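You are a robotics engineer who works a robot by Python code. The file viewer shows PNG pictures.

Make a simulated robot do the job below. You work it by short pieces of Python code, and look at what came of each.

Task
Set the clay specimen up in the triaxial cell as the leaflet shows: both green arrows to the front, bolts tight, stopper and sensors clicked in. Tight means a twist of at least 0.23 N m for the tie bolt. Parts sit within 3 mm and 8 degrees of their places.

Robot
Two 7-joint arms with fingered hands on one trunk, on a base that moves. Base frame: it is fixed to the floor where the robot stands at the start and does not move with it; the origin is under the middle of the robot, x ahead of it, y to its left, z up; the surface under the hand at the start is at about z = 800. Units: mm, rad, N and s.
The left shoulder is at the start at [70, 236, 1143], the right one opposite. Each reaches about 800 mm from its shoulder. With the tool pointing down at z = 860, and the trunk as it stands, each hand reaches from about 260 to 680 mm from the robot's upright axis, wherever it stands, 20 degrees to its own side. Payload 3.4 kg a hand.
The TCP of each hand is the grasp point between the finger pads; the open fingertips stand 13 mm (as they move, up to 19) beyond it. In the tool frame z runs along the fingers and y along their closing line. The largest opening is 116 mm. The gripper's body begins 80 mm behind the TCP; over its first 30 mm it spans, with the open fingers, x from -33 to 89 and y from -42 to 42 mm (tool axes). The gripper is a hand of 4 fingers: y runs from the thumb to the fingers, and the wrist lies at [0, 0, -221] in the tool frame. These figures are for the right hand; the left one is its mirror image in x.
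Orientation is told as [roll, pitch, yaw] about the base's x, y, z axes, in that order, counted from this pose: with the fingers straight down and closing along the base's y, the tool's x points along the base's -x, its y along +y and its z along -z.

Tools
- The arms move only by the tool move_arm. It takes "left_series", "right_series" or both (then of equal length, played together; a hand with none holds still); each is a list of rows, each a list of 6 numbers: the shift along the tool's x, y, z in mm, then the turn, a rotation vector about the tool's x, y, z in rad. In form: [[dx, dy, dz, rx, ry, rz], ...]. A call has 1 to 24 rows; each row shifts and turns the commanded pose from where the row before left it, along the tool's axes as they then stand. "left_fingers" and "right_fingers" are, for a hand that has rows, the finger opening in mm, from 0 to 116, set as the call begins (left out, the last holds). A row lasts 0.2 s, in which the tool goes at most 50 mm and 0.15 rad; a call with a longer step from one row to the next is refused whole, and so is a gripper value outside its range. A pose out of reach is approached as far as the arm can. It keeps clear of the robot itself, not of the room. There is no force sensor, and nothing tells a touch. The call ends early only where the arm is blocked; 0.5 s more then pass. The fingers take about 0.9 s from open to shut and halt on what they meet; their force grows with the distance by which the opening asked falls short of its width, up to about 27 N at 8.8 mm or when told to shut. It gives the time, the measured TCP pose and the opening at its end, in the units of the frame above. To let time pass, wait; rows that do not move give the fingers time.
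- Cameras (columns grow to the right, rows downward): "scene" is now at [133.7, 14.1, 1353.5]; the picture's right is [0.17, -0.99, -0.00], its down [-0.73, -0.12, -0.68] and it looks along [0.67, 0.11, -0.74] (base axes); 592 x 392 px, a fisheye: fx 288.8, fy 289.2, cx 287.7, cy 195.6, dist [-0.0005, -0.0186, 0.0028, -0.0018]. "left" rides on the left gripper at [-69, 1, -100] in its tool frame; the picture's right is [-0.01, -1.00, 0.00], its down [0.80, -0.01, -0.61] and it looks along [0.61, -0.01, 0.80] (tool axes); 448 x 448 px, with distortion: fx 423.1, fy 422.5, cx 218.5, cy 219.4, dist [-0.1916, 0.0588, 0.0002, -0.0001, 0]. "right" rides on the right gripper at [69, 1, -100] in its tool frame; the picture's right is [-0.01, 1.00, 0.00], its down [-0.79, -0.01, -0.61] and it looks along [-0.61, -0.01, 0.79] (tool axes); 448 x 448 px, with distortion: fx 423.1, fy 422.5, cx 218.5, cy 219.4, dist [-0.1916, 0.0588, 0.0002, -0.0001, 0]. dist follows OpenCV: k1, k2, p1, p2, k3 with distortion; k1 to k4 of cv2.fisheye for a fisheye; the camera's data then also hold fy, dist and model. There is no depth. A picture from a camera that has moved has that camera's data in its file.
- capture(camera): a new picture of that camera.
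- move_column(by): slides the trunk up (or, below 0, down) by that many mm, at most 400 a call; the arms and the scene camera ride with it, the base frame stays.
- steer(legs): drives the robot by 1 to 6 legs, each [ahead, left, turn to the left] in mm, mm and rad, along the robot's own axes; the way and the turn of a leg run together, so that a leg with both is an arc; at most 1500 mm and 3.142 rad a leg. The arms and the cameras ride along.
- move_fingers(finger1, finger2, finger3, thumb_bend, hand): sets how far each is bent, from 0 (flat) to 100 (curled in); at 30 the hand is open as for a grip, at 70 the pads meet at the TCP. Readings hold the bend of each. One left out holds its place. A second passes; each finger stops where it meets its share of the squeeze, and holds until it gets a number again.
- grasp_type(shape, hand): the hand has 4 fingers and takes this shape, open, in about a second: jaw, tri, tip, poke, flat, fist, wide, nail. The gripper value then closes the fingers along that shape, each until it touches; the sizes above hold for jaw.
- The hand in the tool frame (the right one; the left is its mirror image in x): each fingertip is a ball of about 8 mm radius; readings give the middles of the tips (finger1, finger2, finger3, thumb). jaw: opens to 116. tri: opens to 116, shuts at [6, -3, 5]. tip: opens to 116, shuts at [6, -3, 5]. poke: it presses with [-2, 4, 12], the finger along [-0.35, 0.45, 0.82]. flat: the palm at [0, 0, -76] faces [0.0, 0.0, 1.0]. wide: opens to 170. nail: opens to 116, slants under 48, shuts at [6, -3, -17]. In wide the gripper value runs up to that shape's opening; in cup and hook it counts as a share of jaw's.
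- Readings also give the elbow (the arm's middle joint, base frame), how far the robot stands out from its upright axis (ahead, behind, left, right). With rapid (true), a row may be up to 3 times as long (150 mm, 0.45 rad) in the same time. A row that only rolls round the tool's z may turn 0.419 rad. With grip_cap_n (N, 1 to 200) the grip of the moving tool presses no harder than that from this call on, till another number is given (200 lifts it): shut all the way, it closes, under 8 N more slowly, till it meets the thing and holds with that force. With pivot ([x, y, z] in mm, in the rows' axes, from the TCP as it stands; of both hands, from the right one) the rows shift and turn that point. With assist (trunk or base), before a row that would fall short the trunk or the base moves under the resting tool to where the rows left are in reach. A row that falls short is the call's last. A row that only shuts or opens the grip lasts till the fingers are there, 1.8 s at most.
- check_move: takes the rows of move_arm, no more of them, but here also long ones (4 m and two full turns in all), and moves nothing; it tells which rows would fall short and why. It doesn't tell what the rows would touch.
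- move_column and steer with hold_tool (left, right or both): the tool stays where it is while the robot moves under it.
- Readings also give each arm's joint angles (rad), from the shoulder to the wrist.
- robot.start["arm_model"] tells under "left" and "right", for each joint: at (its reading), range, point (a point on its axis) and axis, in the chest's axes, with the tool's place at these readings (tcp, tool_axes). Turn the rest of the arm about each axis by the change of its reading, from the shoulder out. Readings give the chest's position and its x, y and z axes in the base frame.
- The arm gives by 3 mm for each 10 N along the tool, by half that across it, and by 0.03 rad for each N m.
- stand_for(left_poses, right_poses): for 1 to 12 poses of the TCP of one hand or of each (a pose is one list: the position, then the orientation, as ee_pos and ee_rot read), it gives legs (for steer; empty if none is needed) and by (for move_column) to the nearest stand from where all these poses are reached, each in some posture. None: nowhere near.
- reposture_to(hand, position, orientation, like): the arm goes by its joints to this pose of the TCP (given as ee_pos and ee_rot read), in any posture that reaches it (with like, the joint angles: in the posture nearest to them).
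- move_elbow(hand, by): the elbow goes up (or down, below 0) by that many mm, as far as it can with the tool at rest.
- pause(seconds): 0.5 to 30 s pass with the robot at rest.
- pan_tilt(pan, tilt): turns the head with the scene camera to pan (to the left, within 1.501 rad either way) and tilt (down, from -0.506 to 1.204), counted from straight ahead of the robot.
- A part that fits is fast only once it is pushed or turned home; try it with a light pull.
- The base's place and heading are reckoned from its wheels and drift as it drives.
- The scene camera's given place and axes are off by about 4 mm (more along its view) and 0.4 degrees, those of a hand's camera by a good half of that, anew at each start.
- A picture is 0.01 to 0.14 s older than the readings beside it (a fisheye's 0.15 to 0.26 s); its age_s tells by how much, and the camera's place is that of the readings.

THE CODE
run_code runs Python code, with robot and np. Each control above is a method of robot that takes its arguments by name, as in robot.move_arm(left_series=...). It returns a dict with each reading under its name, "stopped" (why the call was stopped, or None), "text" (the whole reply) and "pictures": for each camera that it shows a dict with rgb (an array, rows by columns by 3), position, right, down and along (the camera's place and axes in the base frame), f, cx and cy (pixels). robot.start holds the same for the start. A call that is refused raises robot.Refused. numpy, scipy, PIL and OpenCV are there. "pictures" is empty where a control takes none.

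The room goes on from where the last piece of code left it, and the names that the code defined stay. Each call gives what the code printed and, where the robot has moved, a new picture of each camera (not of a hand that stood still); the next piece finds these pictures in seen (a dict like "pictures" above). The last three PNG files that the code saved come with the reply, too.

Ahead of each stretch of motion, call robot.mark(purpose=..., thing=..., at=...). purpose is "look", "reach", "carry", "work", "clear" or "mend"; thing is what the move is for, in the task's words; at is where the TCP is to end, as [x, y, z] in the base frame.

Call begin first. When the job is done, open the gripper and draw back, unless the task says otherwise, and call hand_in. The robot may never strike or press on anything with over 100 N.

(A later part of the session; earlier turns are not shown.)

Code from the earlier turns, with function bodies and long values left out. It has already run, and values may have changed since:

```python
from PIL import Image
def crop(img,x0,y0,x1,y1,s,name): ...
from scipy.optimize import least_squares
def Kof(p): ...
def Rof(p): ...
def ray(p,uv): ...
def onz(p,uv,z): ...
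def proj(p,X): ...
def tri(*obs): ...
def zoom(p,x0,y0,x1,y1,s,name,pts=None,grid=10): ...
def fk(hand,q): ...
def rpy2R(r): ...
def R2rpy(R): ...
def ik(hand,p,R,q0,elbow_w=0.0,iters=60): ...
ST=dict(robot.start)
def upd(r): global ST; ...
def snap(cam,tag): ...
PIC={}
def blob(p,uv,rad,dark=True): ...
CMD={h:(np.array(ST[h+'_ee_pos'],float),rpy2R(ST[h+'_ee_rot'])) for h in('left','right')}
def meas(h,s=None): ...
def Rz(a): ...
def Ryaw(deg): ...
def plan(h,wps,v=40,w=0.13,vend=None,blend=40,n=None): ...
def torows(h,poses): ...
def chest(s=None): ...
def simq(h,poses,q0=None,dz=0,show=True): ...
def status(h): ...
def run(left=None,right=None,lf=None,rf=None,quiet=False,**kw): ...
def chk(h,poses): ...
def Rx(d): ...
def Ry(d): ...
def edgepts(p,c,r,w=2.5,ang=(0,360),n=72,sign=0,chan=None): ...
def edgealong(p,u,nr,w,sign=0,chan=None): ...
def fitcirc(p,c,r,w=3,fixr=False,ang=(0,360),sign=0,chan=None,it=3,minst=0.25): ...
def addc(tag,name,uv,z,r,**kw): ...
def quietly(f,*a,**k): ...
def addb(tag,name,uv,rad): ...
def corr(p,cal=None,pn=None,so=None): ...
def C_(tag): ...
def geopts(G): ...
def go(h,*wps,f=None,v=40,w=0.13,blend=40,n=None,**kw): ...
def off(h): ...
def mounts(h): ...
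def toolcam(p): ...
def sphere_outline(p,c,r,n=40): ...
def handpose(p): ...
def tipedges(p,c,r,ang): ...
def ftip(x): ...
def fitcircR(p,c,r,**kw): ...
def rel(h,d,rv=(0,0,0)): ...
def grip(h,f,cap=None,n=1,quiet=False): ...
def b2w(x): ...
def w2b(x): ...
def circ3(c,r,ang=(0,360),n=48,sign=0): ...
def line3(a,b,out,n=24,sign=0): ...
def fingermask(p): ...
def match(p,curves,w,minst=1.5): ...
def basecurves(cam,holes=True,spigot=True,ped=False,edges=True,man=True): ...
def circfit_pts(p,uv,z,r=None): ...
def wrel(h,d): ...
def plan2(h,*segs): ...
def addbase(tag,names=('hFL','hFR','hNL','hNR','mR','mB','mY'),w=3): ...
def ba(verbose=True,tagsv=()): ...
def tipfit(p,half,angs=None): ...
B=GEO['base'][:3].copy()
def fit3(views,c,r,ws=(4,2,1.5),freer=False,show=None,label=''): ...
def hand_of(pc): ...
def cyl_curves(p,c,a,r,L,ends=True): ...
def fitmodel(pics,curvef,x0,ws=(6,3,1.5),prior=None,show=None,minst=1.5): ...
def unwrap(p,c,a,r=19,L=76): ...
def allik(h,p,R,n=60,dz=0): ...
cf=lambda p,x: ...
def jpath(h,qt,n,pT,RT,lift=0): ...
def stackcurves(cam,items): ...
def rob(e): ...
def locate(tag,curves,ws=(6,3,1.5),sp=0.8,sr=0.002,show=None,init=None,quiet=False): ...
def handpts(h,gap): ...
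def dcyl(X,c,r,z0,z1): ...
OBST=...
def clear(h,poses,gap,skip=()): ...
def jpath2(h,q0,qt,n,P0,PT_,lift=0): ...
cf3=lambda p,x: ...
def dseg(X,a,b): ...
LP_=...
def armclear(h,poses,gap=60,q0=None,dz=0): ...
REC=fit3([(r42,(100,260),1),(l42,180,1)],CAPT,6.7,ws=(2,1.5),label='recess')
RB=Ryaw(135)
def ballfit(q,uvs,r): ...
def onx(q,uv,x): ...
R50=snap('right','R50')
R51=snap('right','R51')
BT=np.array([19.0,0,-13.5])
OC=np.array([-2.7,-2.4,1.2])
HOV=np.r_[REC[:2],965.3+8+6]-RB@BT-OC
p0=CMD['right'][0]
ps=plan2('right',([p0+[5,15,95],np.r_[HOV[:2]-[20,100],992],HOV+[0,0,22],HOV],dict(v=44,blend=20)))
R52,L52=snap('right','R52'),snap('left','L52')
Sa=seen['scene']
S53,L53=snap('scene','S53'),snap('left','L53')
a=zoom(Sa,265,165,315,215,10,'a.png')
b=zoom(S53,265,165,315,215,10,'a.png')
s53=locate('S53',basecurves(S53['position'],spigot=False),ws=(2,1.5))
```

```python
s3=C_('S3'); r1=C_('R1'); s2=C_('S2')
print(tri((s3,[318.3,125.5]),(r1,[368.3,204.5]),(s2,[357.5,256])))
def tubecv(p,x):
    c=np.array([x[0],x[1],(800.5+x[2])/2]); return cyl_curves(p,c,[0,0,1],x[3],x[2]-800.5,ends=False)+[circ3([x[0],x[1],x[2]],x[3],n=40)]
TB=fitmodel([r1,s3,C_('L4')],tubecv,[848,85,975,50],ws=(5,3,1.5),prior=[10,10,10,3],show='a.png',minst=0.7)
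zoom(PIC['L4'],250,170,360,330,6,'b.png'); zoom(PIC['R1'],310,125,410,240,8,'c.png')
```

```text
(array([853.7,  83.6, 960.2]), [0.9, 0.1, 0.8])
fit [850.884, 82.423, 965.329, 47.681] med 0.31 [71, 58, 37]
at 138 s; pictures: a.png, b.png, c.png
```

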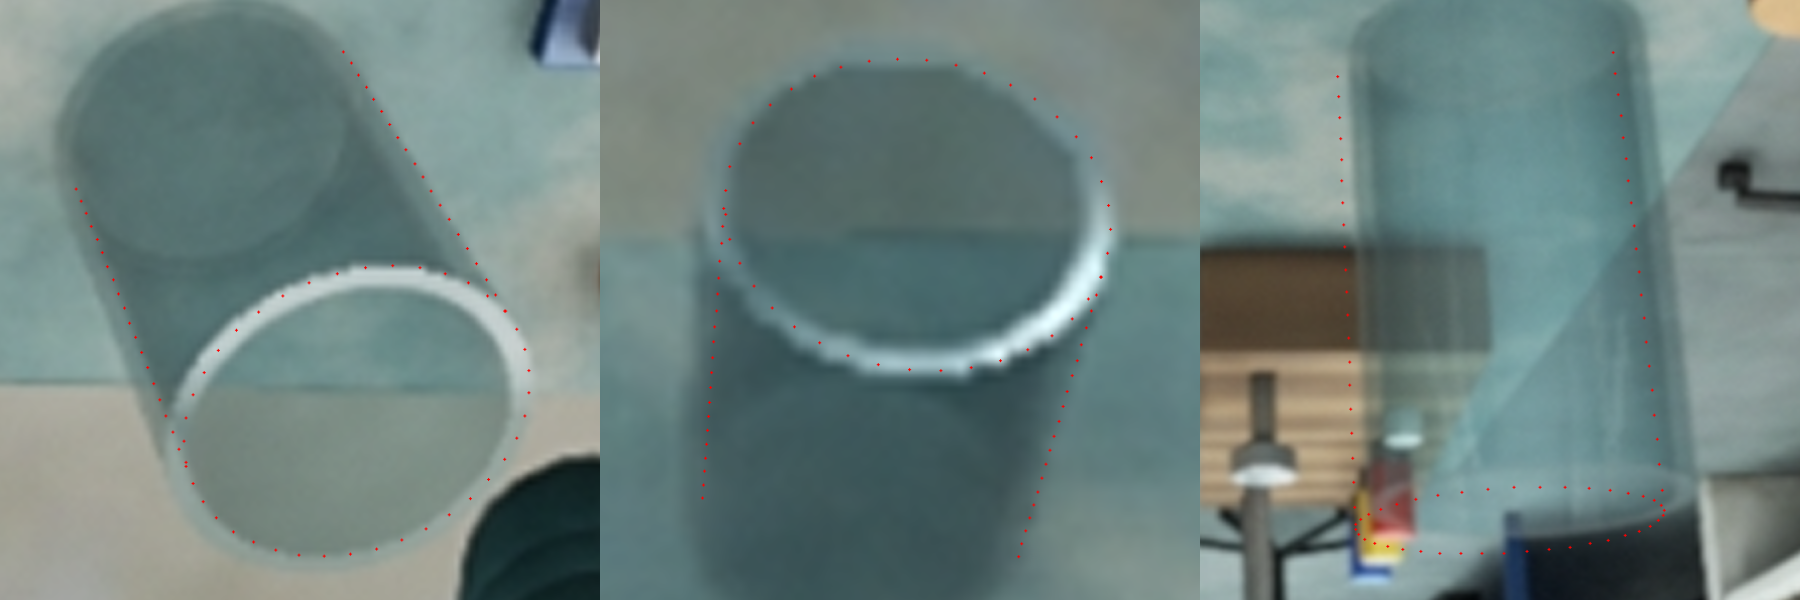

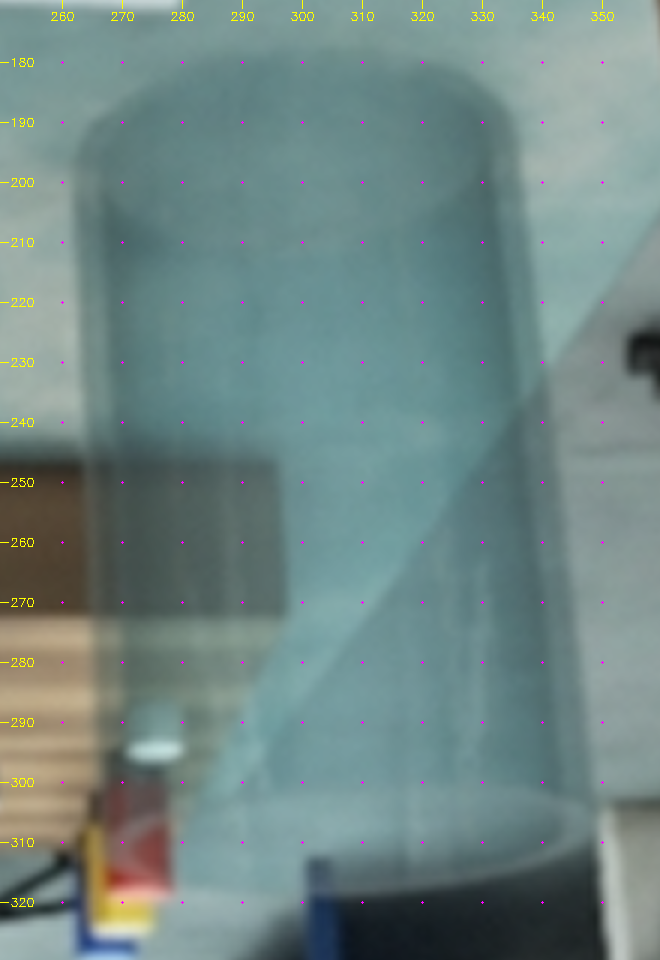

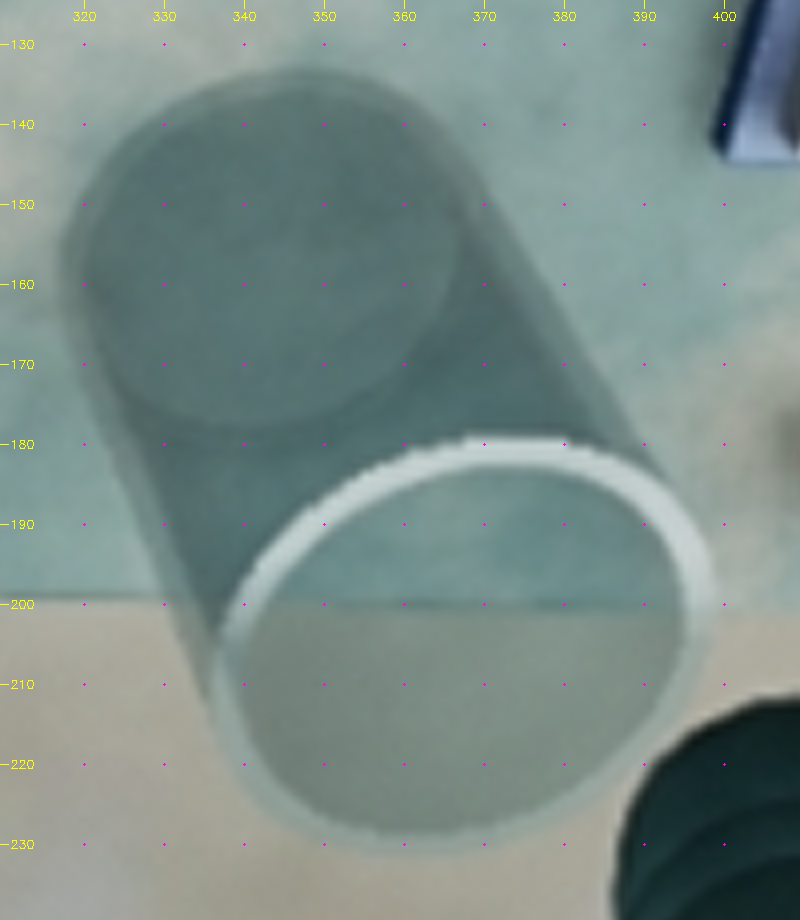

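```python
def handpts(h,gap,shape=None):
    s=1 if h=='right' else -1; g=gap/2+8; S=[]; shape=shape or ST[h+'_shape']
    if shape=='nail' and gap<50: a,k=np.array([g,-17.]),np.array([g+45,-44.])
    else: a,k=np.array([g,5.]),np.array([min(g+28,76),-37.])
    for sx in(19,-19):
        for sy in(1,-1):
            for t in np.linspace(0,1,5): p=a+(k-a)*t; S.append(((sx,sy*p[0],p[1]),8.5+t))
            for t in (0.33,0.66,1): p=k+(np.array([28,-80])-k)*t; S.append(((sx,sy*p[0],p[1]),10))
    for z in(-92,-110):
        for x in(-18,0,18):
            for y in(-27,0,27): S.append(((x,y,z),17))
    S+=[((s*69,0,-108),23),((s*45,0,-115),18),((0,0,-140),40),((0,0,-170),42),((0,0,-200),48),((0,0,-225),55)]
    return np.array([a for a,b in S],float),np.array([b for a,b in S],float)
def dbox(X,lo,hi):
    Y=w2b(X); d=np.maximum(np.array(lo)-Y,Y-np.array(hi)); return np.linalg.norm(np.clip(d,0,None),axis=1)+np.minimum(d.max(1),0)
BOX={'plate':([-75,-75,-16],[75,75,0]),'blue':([-135,-86,-27],[86,86,-16]),'man':([-128,-75,-16],[-96,75,0])}
OBST.pop('base'); OBST.pop('man'); OBST['tube']=((854,83.5),52,800,962)
def clear(h,poses,gap,skip=(),shape=None,quiet=False):
    Pn,rad=handpts(h,gap,shape); out={}
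    for k,o in list(OBST.items())+list(BOX.items()):
        if k in skip: continue
        d=[((dbox if k in BOX else dcyl)(p+Pn@R.T,*o)-rad).min() for p,R in poses]; out[k]=(round(float(min(d))),int(np.argmin(d)))
    if not quiet: print('clearance',{k:v for k,v in out.items() if v[0]<50})
    return out
BALL=np.array([752.5,160,806.6])
for px in (19,-19):
    for yaw in range(0,360,10):
        R=Ryaw(yaw); p=BALL-R@[px,0,-14]; o=clear('right',[(p+[0,0,z],R) for z in (0,40,80,120,160)],20,skip=('table',),shape='nail',quiet=True); k=min(o,key=lambda k:o[k][0])
        if o[k][0]>0: print(px,yaw,{k:v[0] for k,v in o.items() if v[0]<30})
```

```text
19 240 {'tube': 4, 'plate': 4, 'blue': 6}
19 290 {'stack': 25, 'tube': 7, 'plate': 8, 'blue': 8}
19 300 {'tube': 14, 'plate': 1, 'blue': 4}
-19 60 {'tube': 4, 'plate': 4, 'blue': 6}
at 138 s; pictures: none, as the robot has not moved
```

```python
RB=Ryaw(294); HB=BALL-RB@[18.5,0,-14]-np.array([-2.5,-2.2,1.2])
p0=CMD['right'][0]
ps=plan2('right',([p0+[0,0,12]],dict(v=12)),([(p0+[10,-60,35],Ryaw(200)),(HB+[0,0,175],Ryaw(280)),(HB+[0,0,135],RB),HB+[0,0,35]],dict(v=40,w=0.145,blend=20)))
print(len(ps)); clear('right',ps,20); armclear('right',ps,20); chk('right',ps)
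robot.mark(purpose='mend',thing='ball',at=[760,143,793])
run(right=ps,rf=20,grip_cap_n=20)
R54=snap('right','R54')
```

```text
25
clearance {'stack': (13, 0), 'tube': (13, 23), 'table': (35, 24), 'plate': (24, 24), 'blue': (28, 24)}
right leaflet clearance (128, 'hand', 24) max ik err 0.0 end q [1.17, 0.23, -2.03, 1.35, -1.89, 0.98, -2.26] elbow [ 671.  -85. 1225.]
check: every row is in reach
right fingertips at the last pose, as now bent (base frame): [[758.0, 163.0, 860.0], [773.0, 128.0, 859.0], [762.0, 124.0, 859.0], [747.0, 158.0, 859.0]]
right t 144.3 pos [759.5 143.4 827.4] rpy [0.0, 0.001, -1.152] off [-3.  -1.9  1. ] [0.001, 0.0, -0.0] gap 19.3 
   q [1.175, 0.253, -2.025, 1.395, -1.918, 0.986, -2.229] elbow [672.4, -93.7, 1223.7] chest [361.4, 188.8, 1341.5] 
   tips [[19.3, 18.8, -16.9], [-18.9, 18.0, -18.0], [-18.3, -19.0, -17.0], [18.6, -18.1, -16.8]] [68.0, 68.0, 68.0, 48.0]
at 144 s; pictures: scene, right
```

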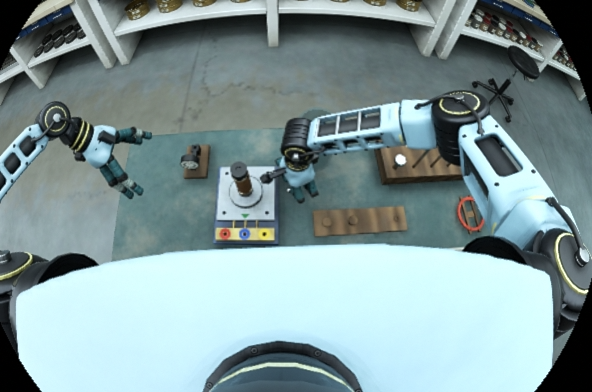

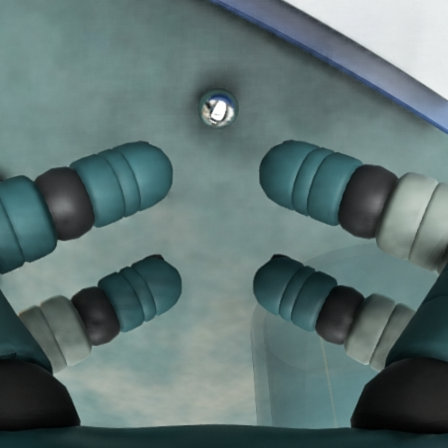

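```python
q=toolcam(R54)
def ballauto(q,c0,r=6.0,w=3):
    c=np.array(c0,float)
    for it in range(3):
        O=sphere_outline(q,c,r,n=60); nr=O-proj(q,c); nr/=np.linalg.norm(nr,axis=1)[:,None]; E,s_=edgealong(q,O,nr,w if it==0 else 1.5)
        d=ray(q,E); c=least_squares(lambda c:np.linalg.norm(np.cross(d,c-q['position']),axis=1)-r,c,loss='cauchy',f_scale=0.1).x
    return c,E
c,E=ballauto(q,onz(q,[218.5,108],21)); print(c,proj(q,c),onz(q,proj(q,c),21))
zoom(R54,180,70,260,150,11,'a.png',pts=E)
hp,hR=hand_of(C_('R54')); print('hand',hp,'table in tool',hp[2]-800.6)
q2=toolcam(R52); cc,e,E2=fitcircR(q2,onz(q2,[216,139],0),19.0,w=4,ang=(-100,100)); print('cap top in tool at hover',cc,e,'cmd',HOV)
r52=locate('R52',basecurves(R52['position'],spigot=False)); hp,hR=hand_of(r52); print(hp,hp-HOV,hR.T@(REC-hp))
```

```text
[19.5  0.7 20.4] [218.8 107.5] [19.2  0.7 21. ]
hand [758.5 140.7 827.4] table in tool 26.83449835194324
cap top in tool at hover [18.9 -0.3  0.1] 0.03606573127157375 cmd [733.4 290.3 964.6]
R52 located: pn [1.68, -0.02, 0.22] [ 0.1 -2.6 -0.8] inliers 56 / 90 rms 0.26
[730.4 287.1 965.8] [-3.  -3.2  1.2] [18.6 -0.9  0.5]
at 144 s; pictures: a.png
```

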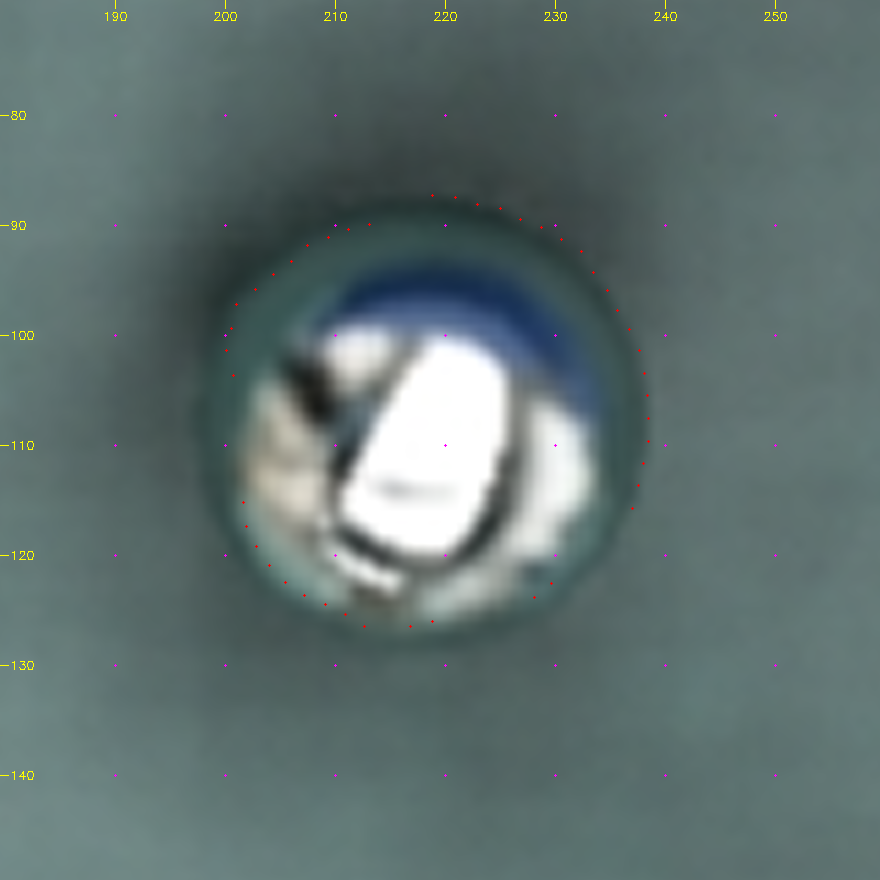

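```python
run(right=[rel('right',[0.6,0.6,13]),rel('right',[0.6,0.6,26]),rel('right',[0.6,0.6,32]),rel('right',[0.6,0.6,35.3])])
R55=snap('right','R55'); q=toolcam(R55)
zoom(R55,130,110,310,250,6,'a.png')
```

```text
right t 145.6 pos [760.3 142.7 792.7] rpy [0.0, 0.001, -1.152] off [-2.5 -3.4  1.6] [0.001, 0.0, -0.0] gap 19.3 
   q [1.093, 0.19, -2.039, 1.241, -1.92, 0.927, -2.283] elbow [662.9, -77.5, 1203.4] chest [361.3, 188.9, 1341.5] 
   tips [[19.3, 18.8, -16.9], [-18.9, 18.0, -18.0], [-18.3, -19.0, -17.0], [18.6, -18.1, -16.8]] [68.0, 68.0, 68.0, 48.0]
at 146 s; pictures: scene, right, a.png
```

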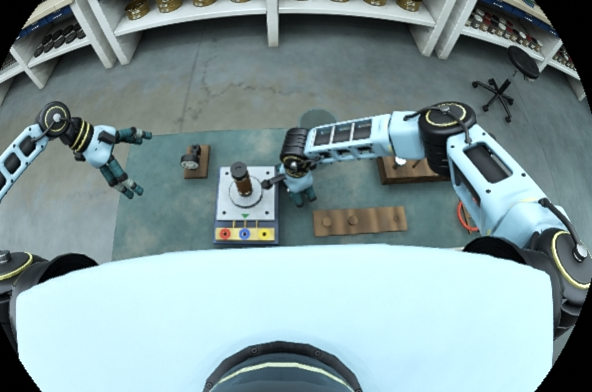

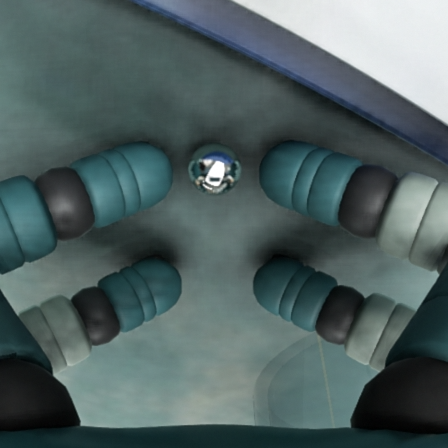

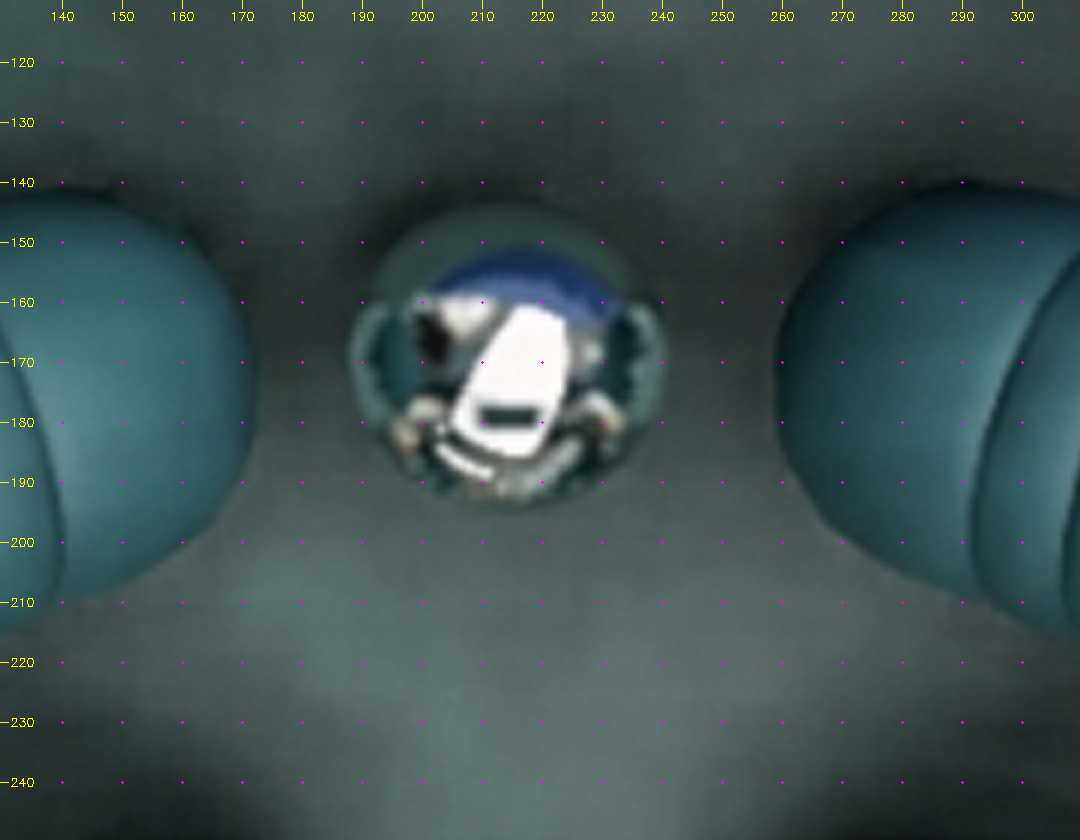

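```python
for pp in (R54,R55): print(edgealong(pp,np.array([[140,141.5],[290,140.5],[158,254.6],[276,254]]),np.array([[0,1.]]*4),3)[0].round(2).tolist())
run(right=[rel('right',[0,0,0.6])],quiet=True)
grip('right',0,cap=2)
Ra=snap('right','R56')
run(right=[wrel('right',[0,0,8])])
Rb=snap('right','R57')
r=upd(robot.pause(seconds=1)); status('right'); Rc=snap('right','R58')
Image.fromarray(np.hstack([zoom(pp,170,125,262,215,5,'a.png') for pp in (Ra,Rb,Rc)])).save('a.png')
```

```text
[[140.0, 140.39], [290.0, 139.33], [158.0, 254.04], [276.0, 253.92]]
[[140.0, 140.15], [290.0, 139.17], [158.0, 254.08], [276.0, 253.76]]
right t 147.1 pos [760.3 142.7 792.3] rpy [0.002, 0.001, -1.152] off [-2.5 -3.4  1.8] [0.002, -0.001, -0.0] gap 5.2 
   q [1.091, 0.19, -2.039, 1.241, -1.922, 0.925, -2.283] elbow [662.9, -77.5, 1203.4] chest [361.4, 188.9, 1341.5] 
   tips [[19.1, 13.2, -16.8], [-19.8, 7.4, -18.7], [-19.6, -7.1, -18.1], [18.9, -12.2, -17.3]] [72.0, 75.0, 76.0, 48.0] 
right t 147.9 pos [759.8 143.6 800.2] rpy [0.002, 0.001, -1.152] off [-3.  -2.5  1.7] [0.002, -0.001, -0.0] gap 5.3 
   q [1.11, 0.208, -2.037, 1.279, -1.925, 0.935, -2.269] elbow [663.9, -83.8, 1208.6] chest [361.3, 188.8, 1341.5] 
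   tips [[19.1, 13.2, -16.8], [-18.8, 7.7, -17.4], [-19.6, -7.1, -18.1], [18.9, -12.2, -17.3]] [72.0, 76.0, 75.0, 48.0] 
right t 148.9 pos [759.9 143.5 800.3] rpy [0.002, 0.001, -1.152] off [-2.9 -2.6  1.8] [0.002, -0.001, -0.0] gap 5.3 
   q [1.11, 0.208, -2.037, 1.279, -1.923, 0.937, -2.269] elbow [663.9, -83.8, 1208.6] chest [361.4, 188.9, 1341.5] 
   tips [[19.1, 13.2, -16.8], [-18.8, 7.7, -17.4], [-19.6, -7.1, -18.1], [18.9, -12.2, -17.3]] [72.0, 76.0, 75.0, 48.0]
at 149 s; pictures: scene, right, a.png
```

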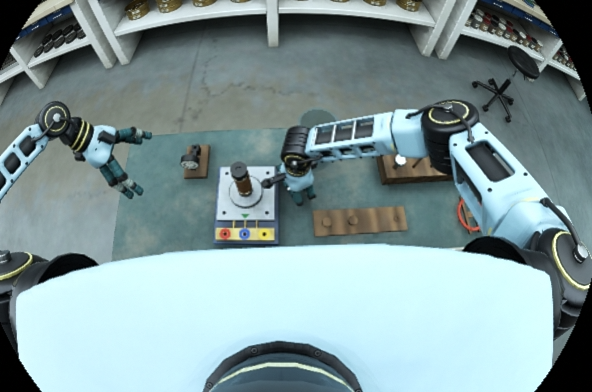

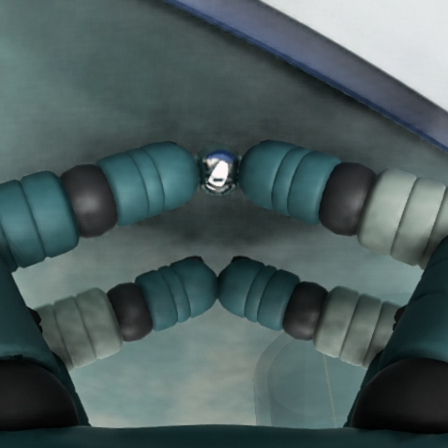

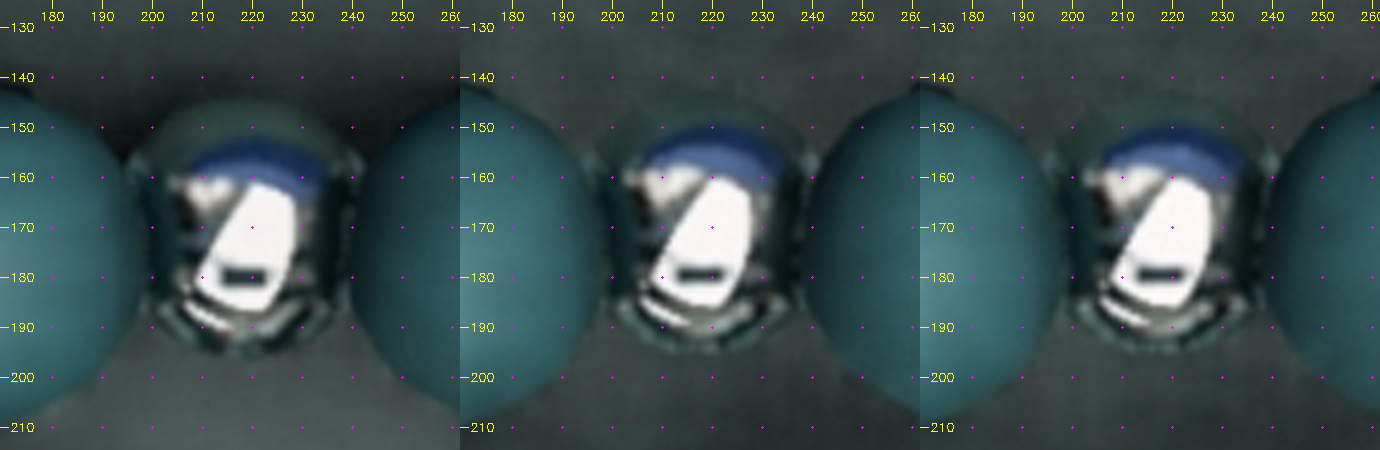

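```python
BT=np.array([18.3,0.5,-14]); OC=np.array([-3.0,-3.0,1.2])
HOV=np.r_[REC[:2],965.3+6+6]-RB@BT-OC
p0=CMD['right'][0]
ps=plan2('right',([p0+[0,0,170],np.r_[p0[:2]*0.6+HOV[:2]*0.4,984],HOV+[0,0,14],HOV],dict(v=34,blend=14)))
print(len(ps),HOV); cl=clear('right',ps,6); armclear('right',ps,10)
assert cl['stack'][0]>=4
robot.mark(purpose='carry',thing='ball',at=[752,258,958])
run(right=ps)
R59,L59=snap('right','R59'),snap('left','L59')
q=toolcam(R59); cc,e,E2=fitcircR(q,onz(q,[216,142],-1),19.0,w=8,ang=(-100,100)); print('cap top in tool',cc,e)
zoom(R59,140,70,300,260,5,'a.png',pts=E2); zoom(L59,170,230,260,320,9,'b.png')
```

```text
10 [754.1 260.5 962.1]
clearance {'stack': (5, 9), 'tube': (13, 0), 'table': (26, 0), 'plate': (20, 0), 'blue': (22, 0)}
right leaflet clearance (129, 'upper arm', 0) max ik err 0.0 end q [1.37, -0.0, -1.86, 1.41, -1.73, 1.26, -2.11] elbow [ 693.  -22. 1280.]
right t 151.4 pos [751.3 258.1 962.4] rpy [0.0, -0.001, -1.152] off [-2.8 -2.4  0.3] [-0.001, -0.0, -0.0] gap 5.3 
   q [1.393, 0.016, -1.868, 1.452, -1.723, 1.253, -2.079] elbow [696.8, -28.4, 1284.2] chest [361.3, 190.6, 1342.1] 
   tips [[19.1, 13.2, -16.8], [-18.8, 7.7, -17.4], [-19.6, -7.1, -18.1], [18.9, -12.2, -17.3]] [72.0, 76.0, 75.0, 48.0] 
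cap top in tool [16.9 -0.5 -1.5] 0.049052690916353114
at 151 s; pictures: scene, right, a.png, b.png
```

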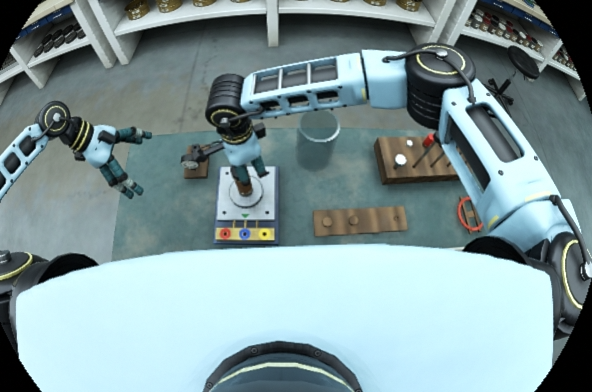

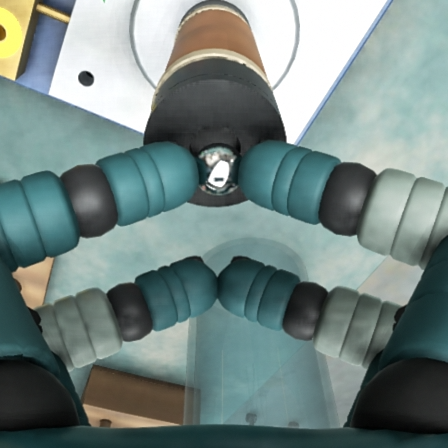

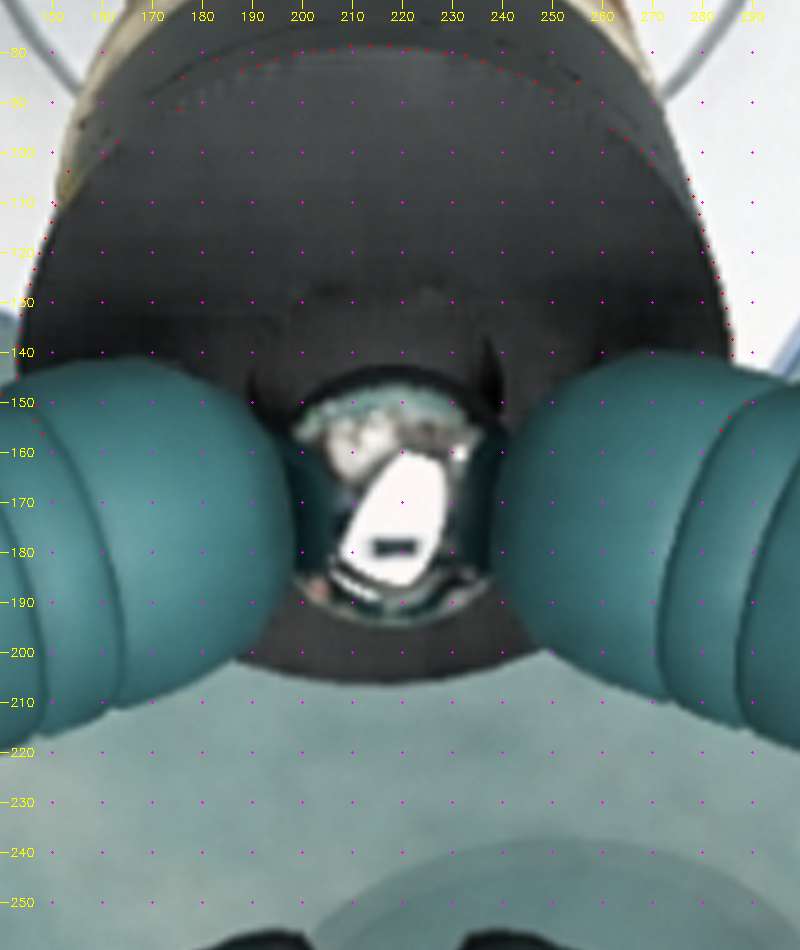

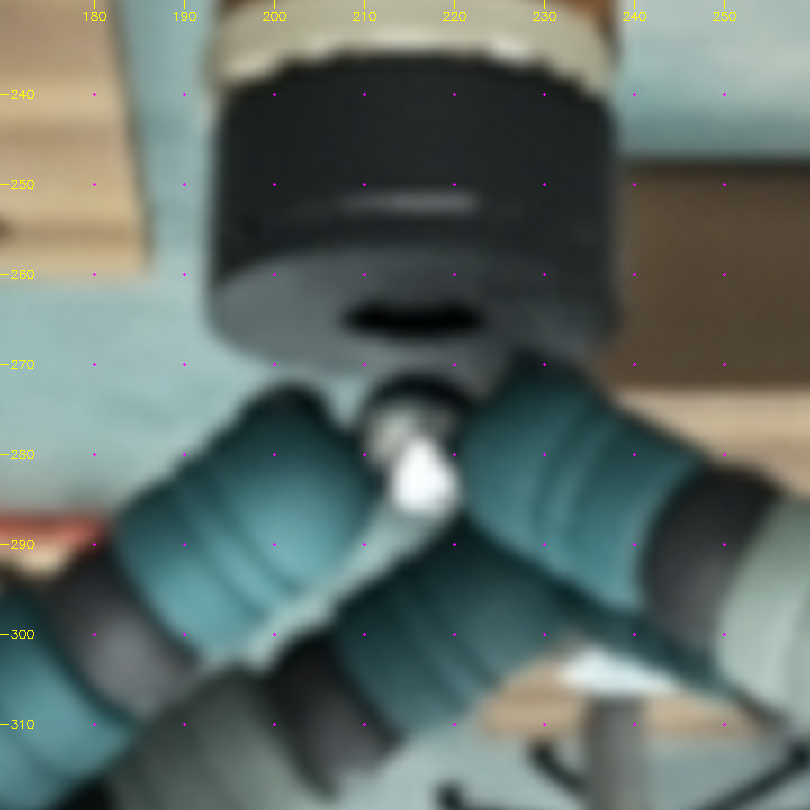

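```python
run(right=[rel('right',[-1.2,-0.9,2.8]),rel('right',[-1.3,-0.9,4.8])],quiet=True)
robot.mark(purpose='clear',thing='ball',at=[752,258,990])
grip('right',22,quiet=True)
run(right=[wrel('right',[0,0,8]),wrel('right',[0,0,22])],quiet=True)
R60,L60=snap('right','R60'),snap('left','L60')
r60=locate('R60',basecurves(R60['position'],spigot=False)); l60=locate('L60',basecurves(L60['position'],spigot=False))
CAPT=fit3([(r60,100,0),(l60,100,0)],B+[0.6,0.4,138.5],19,ws=(3,2,1.5),label='cap top')
zoom(R60,140,40,300,200,5,'a.png'); zoom(L60,170,210,260,300,9,'b.png')
```

```text
R60 located: pn [1.03, 1.3, 0.91] [ 2.  -2.2 -0.3] inliers 42 / 58 rms 0.20
L60 located: pn [0.21, -0.97, 0.21] [ 0.2 -0.1 -0. ] inliers 187 / 187 rms 0.19
cap top centre [744.2 274.6 965.2] rel base [0.67, 0.62, 138.45] r 19.00 med 0.11 [22, 39]
at 154 s; pictures: scene, right, a.png, b.png
```

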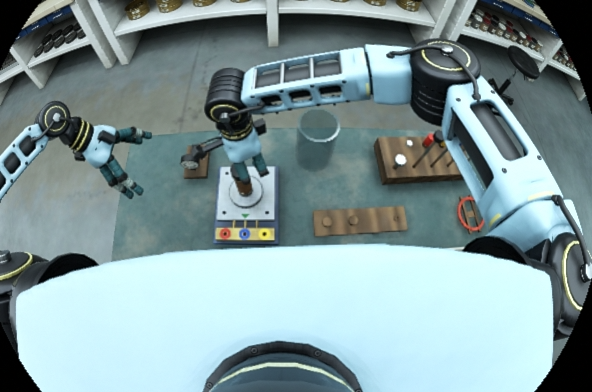

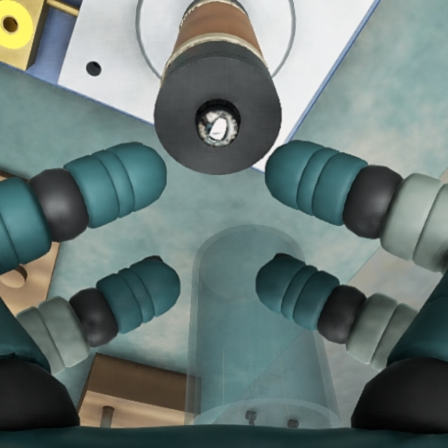

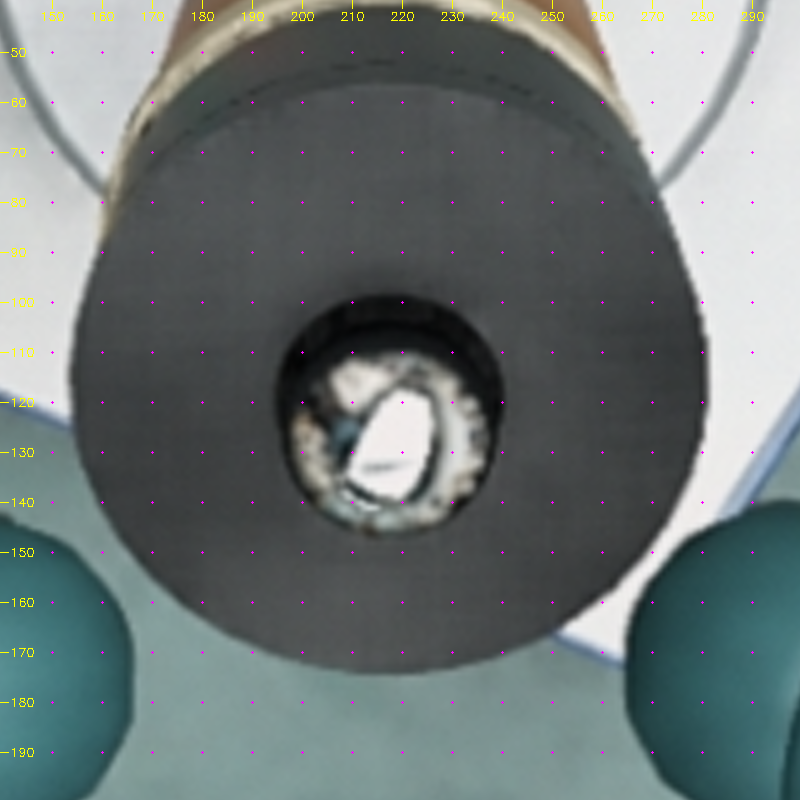

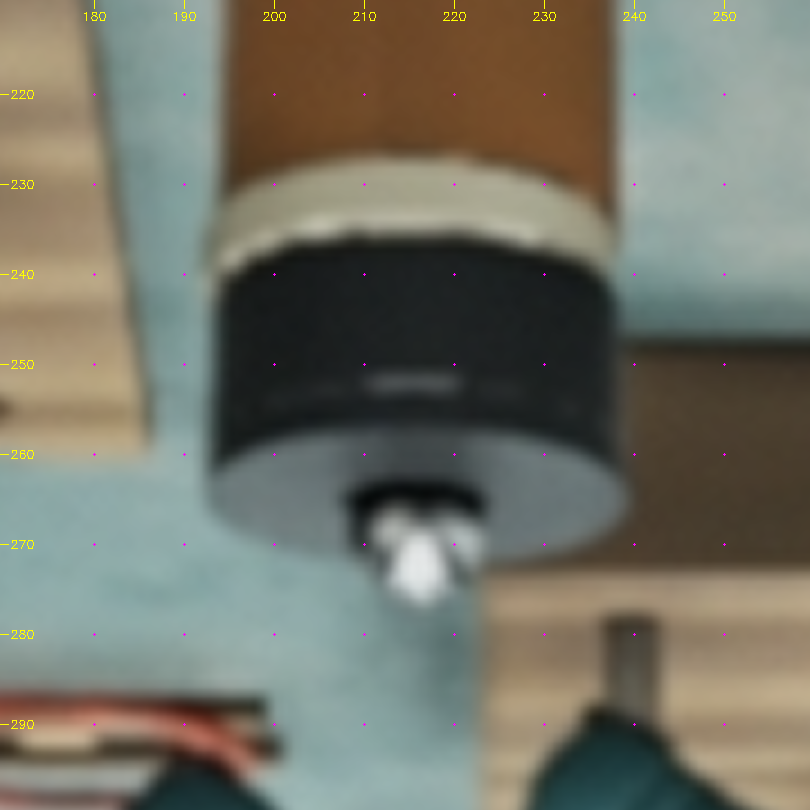

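```python
OBST['stack']=(B,20,800,975)
def torcv(p,x):
    # silhouettes of a torus x=(cx,cy,cz,R,r): outer and inner outline
    th=np.linspace(0,2*np.pi,40,endpoint=False); e=np.c_[np.cos(th),np.sin(th),0*th]; t=np.c_[-np.sin(th),np.cos(th),0*th]; Cc=x[:3]+x[3]*e
    n=np.cross(t,Cc-p['position']); n/=np.linalg.norm(n,axis=1)[:,None]
    return [(Cc+x[4]*n,t,n,0),(Cc-x[4]*n,t,-n,0)]
r0,r1,s2,s3,l4=[C_(t) for t in('R0','R1','S2','S3','L4')]
print(tri((r1,[70,50.3]),(s3,[470.6,214]),(s2,[493,351])))
OR=fitmodel([r1,r0,s3,s2],torcv,[650,-384,815,48.5,3.3],ws=(3,2,1.5),prior=[10,10,10,3,2],show='a.png')
zoom(PIC['R1'],30,5,110,95,11,'b.png'); zoom(PIC['L60'],140,275,215,310,14,'c.png')
```

```text
(array([ 646.8, -392.4,  806.1]), [0.7, 0.6, 0.2])
fit [650.028, -389.005, 807.955, 49.226, 0.186] med 0.40 [57, 35, 71, 68]
at 154 s; pictures: b.png, c.png
```

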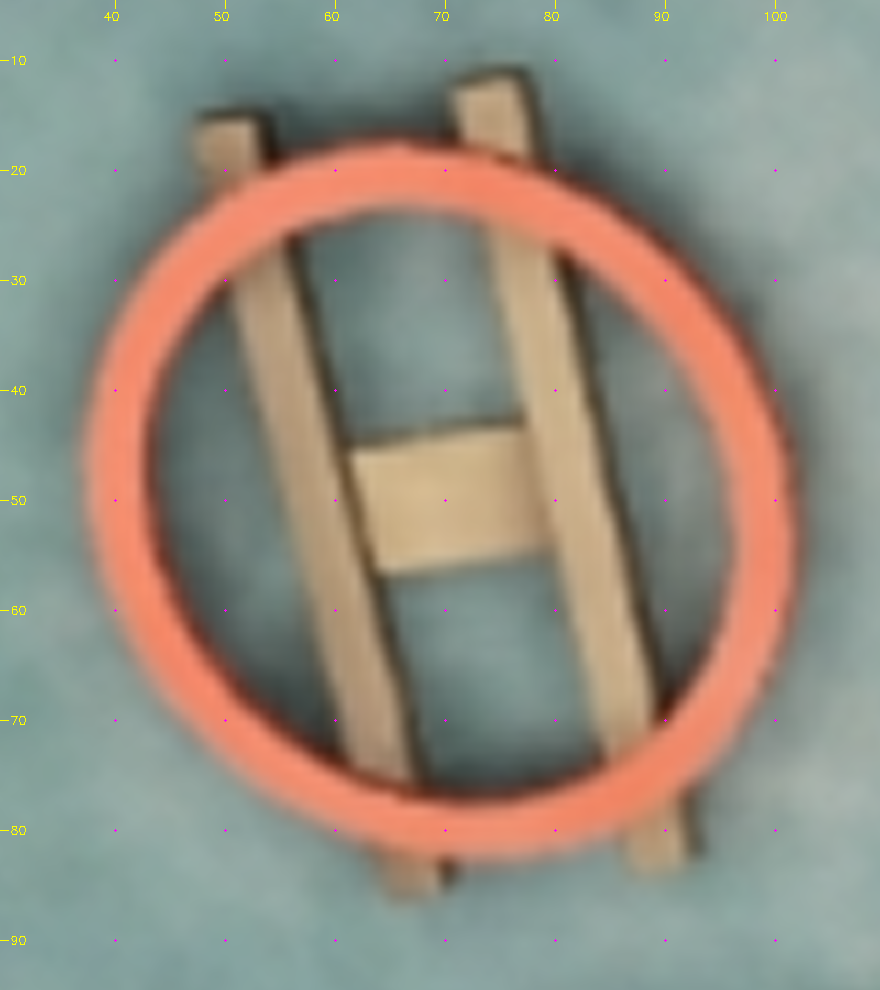

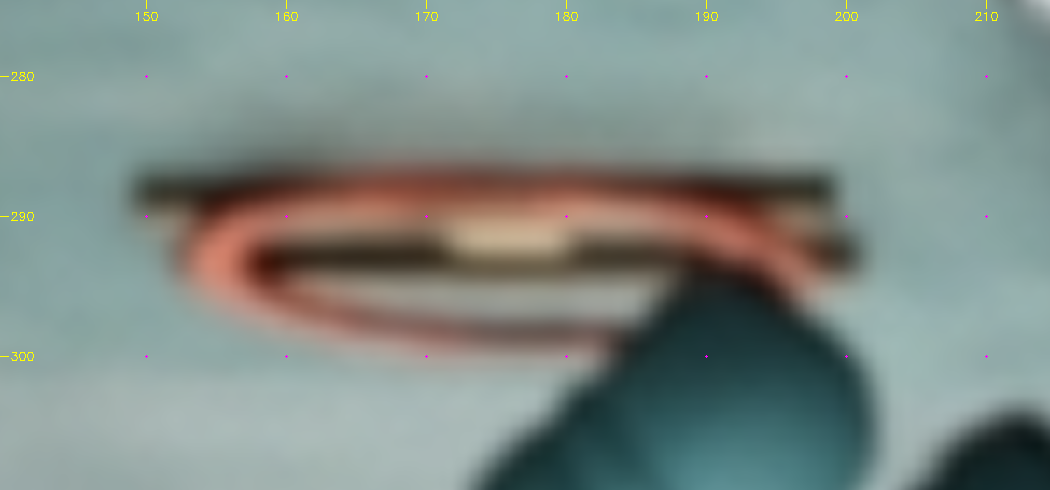

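```python
def redpic(p):
    q=dict(p); a=p['rgb'].astype(float); g=np.clip(128+1.0*(a[...,0]-0.5*a[...,1]-0.5*a[...,2]),0,255); q['rgb']=np.dstack([g]*3).astype(np.uint8); return q
def torcv(p,x):
    th=np.linspace(0,2*np.pi,40,endpoint=False); e=np.c_[np.cos(th),np.sin(th),0*th]; t=np.c_[-np.sin(th),np.cos(th),0*th]; Cc=x[:3]+x[3]*e
    n=np.cross(t,Cc-p['position']); n/=np.linalg.norm(n,axis=1)[:,None]
    return [(Cc+x[4]*n,t,n,-1),(Cc-x[4]*n,t,-n,-1)]
OR=fitmodel([redpic(p) for p in (r1,r0,s3,s2)],torcv,[648,-389,810,50,4.8],ws=(3,2,1.5),prior=[10,10,10,3,2],show='a.png')
print(tri((r1,[70,50.2]),(l4,[175.2,293.2])))
print('rails',onz(r1,[[50.3,15.5],[67,86],[74,12],[89,84]],806.5))
```

```text
fit [646.886, -392.42, 808.437, 49.332, 4.878] med 0.24 [80, 49, 80, 80]
(array([ 645.4, -391.6,  808.2]), [0.0, 0.0])
rails [[ 588.  -414.7  806.5]
 [ 706.7 -408.8  806.5]
 [ 585.5 -375.1  806.5]
 [ 705.3 -369.6  806.5]]
at 154 s; pictures: none, as the robot has not moved
```

```python
RING=np.array([646.5,-392.3,809.3])
def Rtilt(az,th,var): return Rz(np.radians(az))@Rx(-th)@Ryaw(90 if var=='T' else -90)
def ringpose(cen,az,th,var):
    R=Rtilt(az,th,var); px=-19 if var=='T' else 19; return (np.array(cen)-R@[px,0,5],R)
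def armdist(h,q,dz=0):
    c,C=chest(); pts=c+[0,0,dz]+fk(h,q)[2]@C.T
    d=min(dseg(LP_,pts[1],pts[3]).min()-62,dseg(LP_,pts[3],pts[5]).min()-55)
    F=np.linspace(pts[3],pts[5],12); o=min((dcyl(F,*OBST[k])-55).min() for k in('tube','bolts','bolts2','bolts3','bolts4','stack'))
    return round(d),round(o)
for var,th in (('T',66),('U',55)):
    for nm,cen,az in (('pick',RING,2),('place',B+[0,0,9],160),('place',B+[0,0,9],172)):
        p,R=ringpose(cen,az,th,var); print(var,nm,az,'wrist',p-221*R[:,2],end=' '); clear('right',[(p,R)],110,shape='jaw')
        sol=allik('right',p,R,n=40); sol=[s for s in sol if min(armdist('right',s[1]))>0]
        for m,q,el in sorted(sol,key=lambda s:-min(s[0]*100,armdist('right',s[1])[0]))[:5]: print('     %.2f'%m,q.round(2).tolist(),el.round(),armdist('right',q))
```

```text
T pick 2 wrist [ 639.6 -193.7  918.6] clearance {'table': (1, 0), 'bolts4': (44, 0)}
     0.22 [0.91, 0.87, -2.28, 1.28, -2.65, 1.4, 1.36] [ 565. -243. 1210.] (29, 77)
     0.21 [0.95, -0.19, 2.35, 1.28, 1.92, -0.5, -1.38] [ 636.  -17. 1167.] (42, 77)
     0.18 [0.87, 0.9, -2.21, 1.28, -2.69, 1.42, 1.33] [ 558. -246. 1208.] (24, 77)
     0.17 [0.97, -0.16, 2.4, 1.28, 1.85, -0.53, -1.36] [ 640.  -23. 1171.] (42, 77)
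     0.11 [1.0, 0.81, -2.46, 1.28, -2.55, 1.36, 1.42] [ 582. -233. 1216.] (40, 77)
T place 160 wrist [675.6  87.3 945. ] clearance {'stack': (24, 0), 'table': (27, 0), 'plate': (0, 0), 'blue': (16, 0), 'man': (19, 0)}
     0.57 [0.84, 0.37, -1.99, 1.34, -1.78, -0.33, -1.97] [ 614. -123. 1158.] (56, 71)
     0.63 [0.8, 0.39, -1.93, 1.34, 1.29, 0.29, 1.2] [ 608. -126. 1152.] (50, 72)
     0.64 [0.79, 0.39, -1.92, 1.34, 1.28, 0.28, 1.2] [ 606. -127. 1151.] (49, 72)
     0.66 [0.78, 0.39, -1.9, 1.34, 1.25, 0.27, 1.21] [ 604. -128. 1149.] (47, 72)
     0.66 [0.78, 0.39, -1.91, 1.34, -1.89, -0.28, -1.93] [ 604. -128. 1150.] (47, 71)
T place 172 wrist [715.9  77.2 945. ] clearance {'stack': (24, 0), 'tube': (32, 0), 'table': (27, 0), 'plate': (0, 0), 'blue': (16, 0), 'man': (21, 0)}
     0.43 [0.96, 0.3, -2.13, 1.21, -2.35, -0.42, -1.34] [ 638. -105. 1177.] (86, 31)
     0.25 [1.06, 0.23, -2.31, 1.21, -2.07, -0.5, -1.48] [ 652.  -89. 1193.] (98, 31)
     0.21 [1.08, 0.21, -2.35, 1.21, 1.13, 0.53, 1.64] [ 656.  -85. 1197.] (101, 31)
     0.44 [0.64, 0.39, -1.59, 1.21, -0.37, 0.36, 2.56] [ 583. -125. 1131.] (21, 31)
     0.19 [1.09, 0.2, -2.38, 1.21, 1.17, 0.54, 1.63] [ 657.  -82. 1198.] (102, 31)
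U pick 2 wrist [ 640.4 -218.2  954.5] clearance {'table': (1, 0), 'bolts4': (44, 0)}
     0.18 [0.98, -0.22, 2.25, 1.42, -1.63, 0.19, -0.96] [ 642.   -9. 1177.] (51, 75)
     0.16 [1.08, 0.99, -2.4, 1.42, -2.61, 1.21, -1.82] [ 561. -265. 1245.] (37, 77)
     0.16 [1.08, -0.13, 2.41, 1.42, 1.41, -0.31, 2.13] [ 658.  -31. 1195.] (50, 73)
     0.71 [0.72, 1.1, -1.86, 1.42, 0.35, -1.29, 1.14] [ 515. -279. 1226.] (11, 77)
     0.10 [1.11, 0.96, -2.46, 1.42, 0.56, -1.2, 1.35] [ 567. -262. 1247.] (40, 77)
U place 160 wrist [684.  110.3 980.9] clearance {'stack': (21, 0), 'table': (27, 0), 'plate': (0, 0), 'blue': (16, 0), 'man': (23, 0)}
     0.47 [0.99, 0.33, -2.09, 1.45, -0.85, -0.22, 0.4] [ 641. -113. 1185.] (80, 67)
     0.36 [1.07, 0.28, -2.21, 1.45, 2.2, 0.29, -2.54] [ 654. -101. 1199.] (80, 67)
     0.82 [0.7, 0.42, -1.69, 1.45, 0.37, -0.14, -1.15] [ 592. -133. 1141.] (35, 67)
     0.34 [1.02, 0.31, -2.13, 1.45, 2.25, 0.24, -2.66] [ 646. -109. 1190.] (80, 67)
     0.28 [1.12, 0.24, -2.28, 1.45, -0.97, -0.33, 0.71] [ 661.  -92. 1208.] (81, 67)
U place 172 wrist [719.3 101.5 980.9] clearance {'stack': (21, 0), 'tube': (32, 0), 'table': (27, 0), 'plate': (0, 0), 'blue': (16, 0), 'man': (24, 0)}
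     0.67 [0.9, 0.36, -1.9, 1.34, -0.57, 0.13, -0.12] [ 628. -119. 1171.] (78, 31)
     0.60 [0.94, 0.35, -1.96, 1.34, -0.21, 0.11, -0.43] [ 635. -116. 1178.] (87, 31)
     0.57 [0.97, 0.34, -2.0, 1.34, 0.02, 0.11, -0.63] [ 638. -114. 1182.] (91, 31)
     0.79 [0.78, 0.39, -1.72, 1.34, -1.13, 0.21, 0.3] [ 608. -125. 1152.] (53, 31)
     0.50 [1.01, 0.32, -2.07, 1.34, 0.45, 0.12, -1.0] [ 645. -109. 1189.] (97, 31)
at 154 s; pictures: none, as the robot has not moved
```

```python
def boxpts(lo,hi):
    c=[(x,y,z) for x in(lo[0],hi[0]) for y in(lo[1],hi[1]) for z in(lo[2],hi[2])]; c=np.array(c,float); E=[]
    for i in range(8):
        for j in range(i):
            if (c[i]!=c[j]).sum()==1: E.append(np.linspace(c[i],c[j],12))
    return np.vstack(E)
def toolpts(tag,hand,X):
    p,R=meas(hand,PIC[tag]['st']); return proj(C_(tag),p+np.array(X)@R.T)
X=np.vstack([np.linspace([69,0,-100],[89,0,-100],5),np.linspace([69,0,-100],[69,0,-130],7)])
zoom(PIC['L59'],100,330,300,448,6,'a.png',pts=toolpts('L59','right',X))
zoom(PIC['L53'],180,340,320,448,7,'b.png',pts=toolpts('L53','right',X))
zoom(PIC['R28'],140,260,260,380,8,'c.png',pts=toolpts('R28','left',X*[-1,1,1]))
```

```text
at 154 s; pictures: a.png, b.png, c.png
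```

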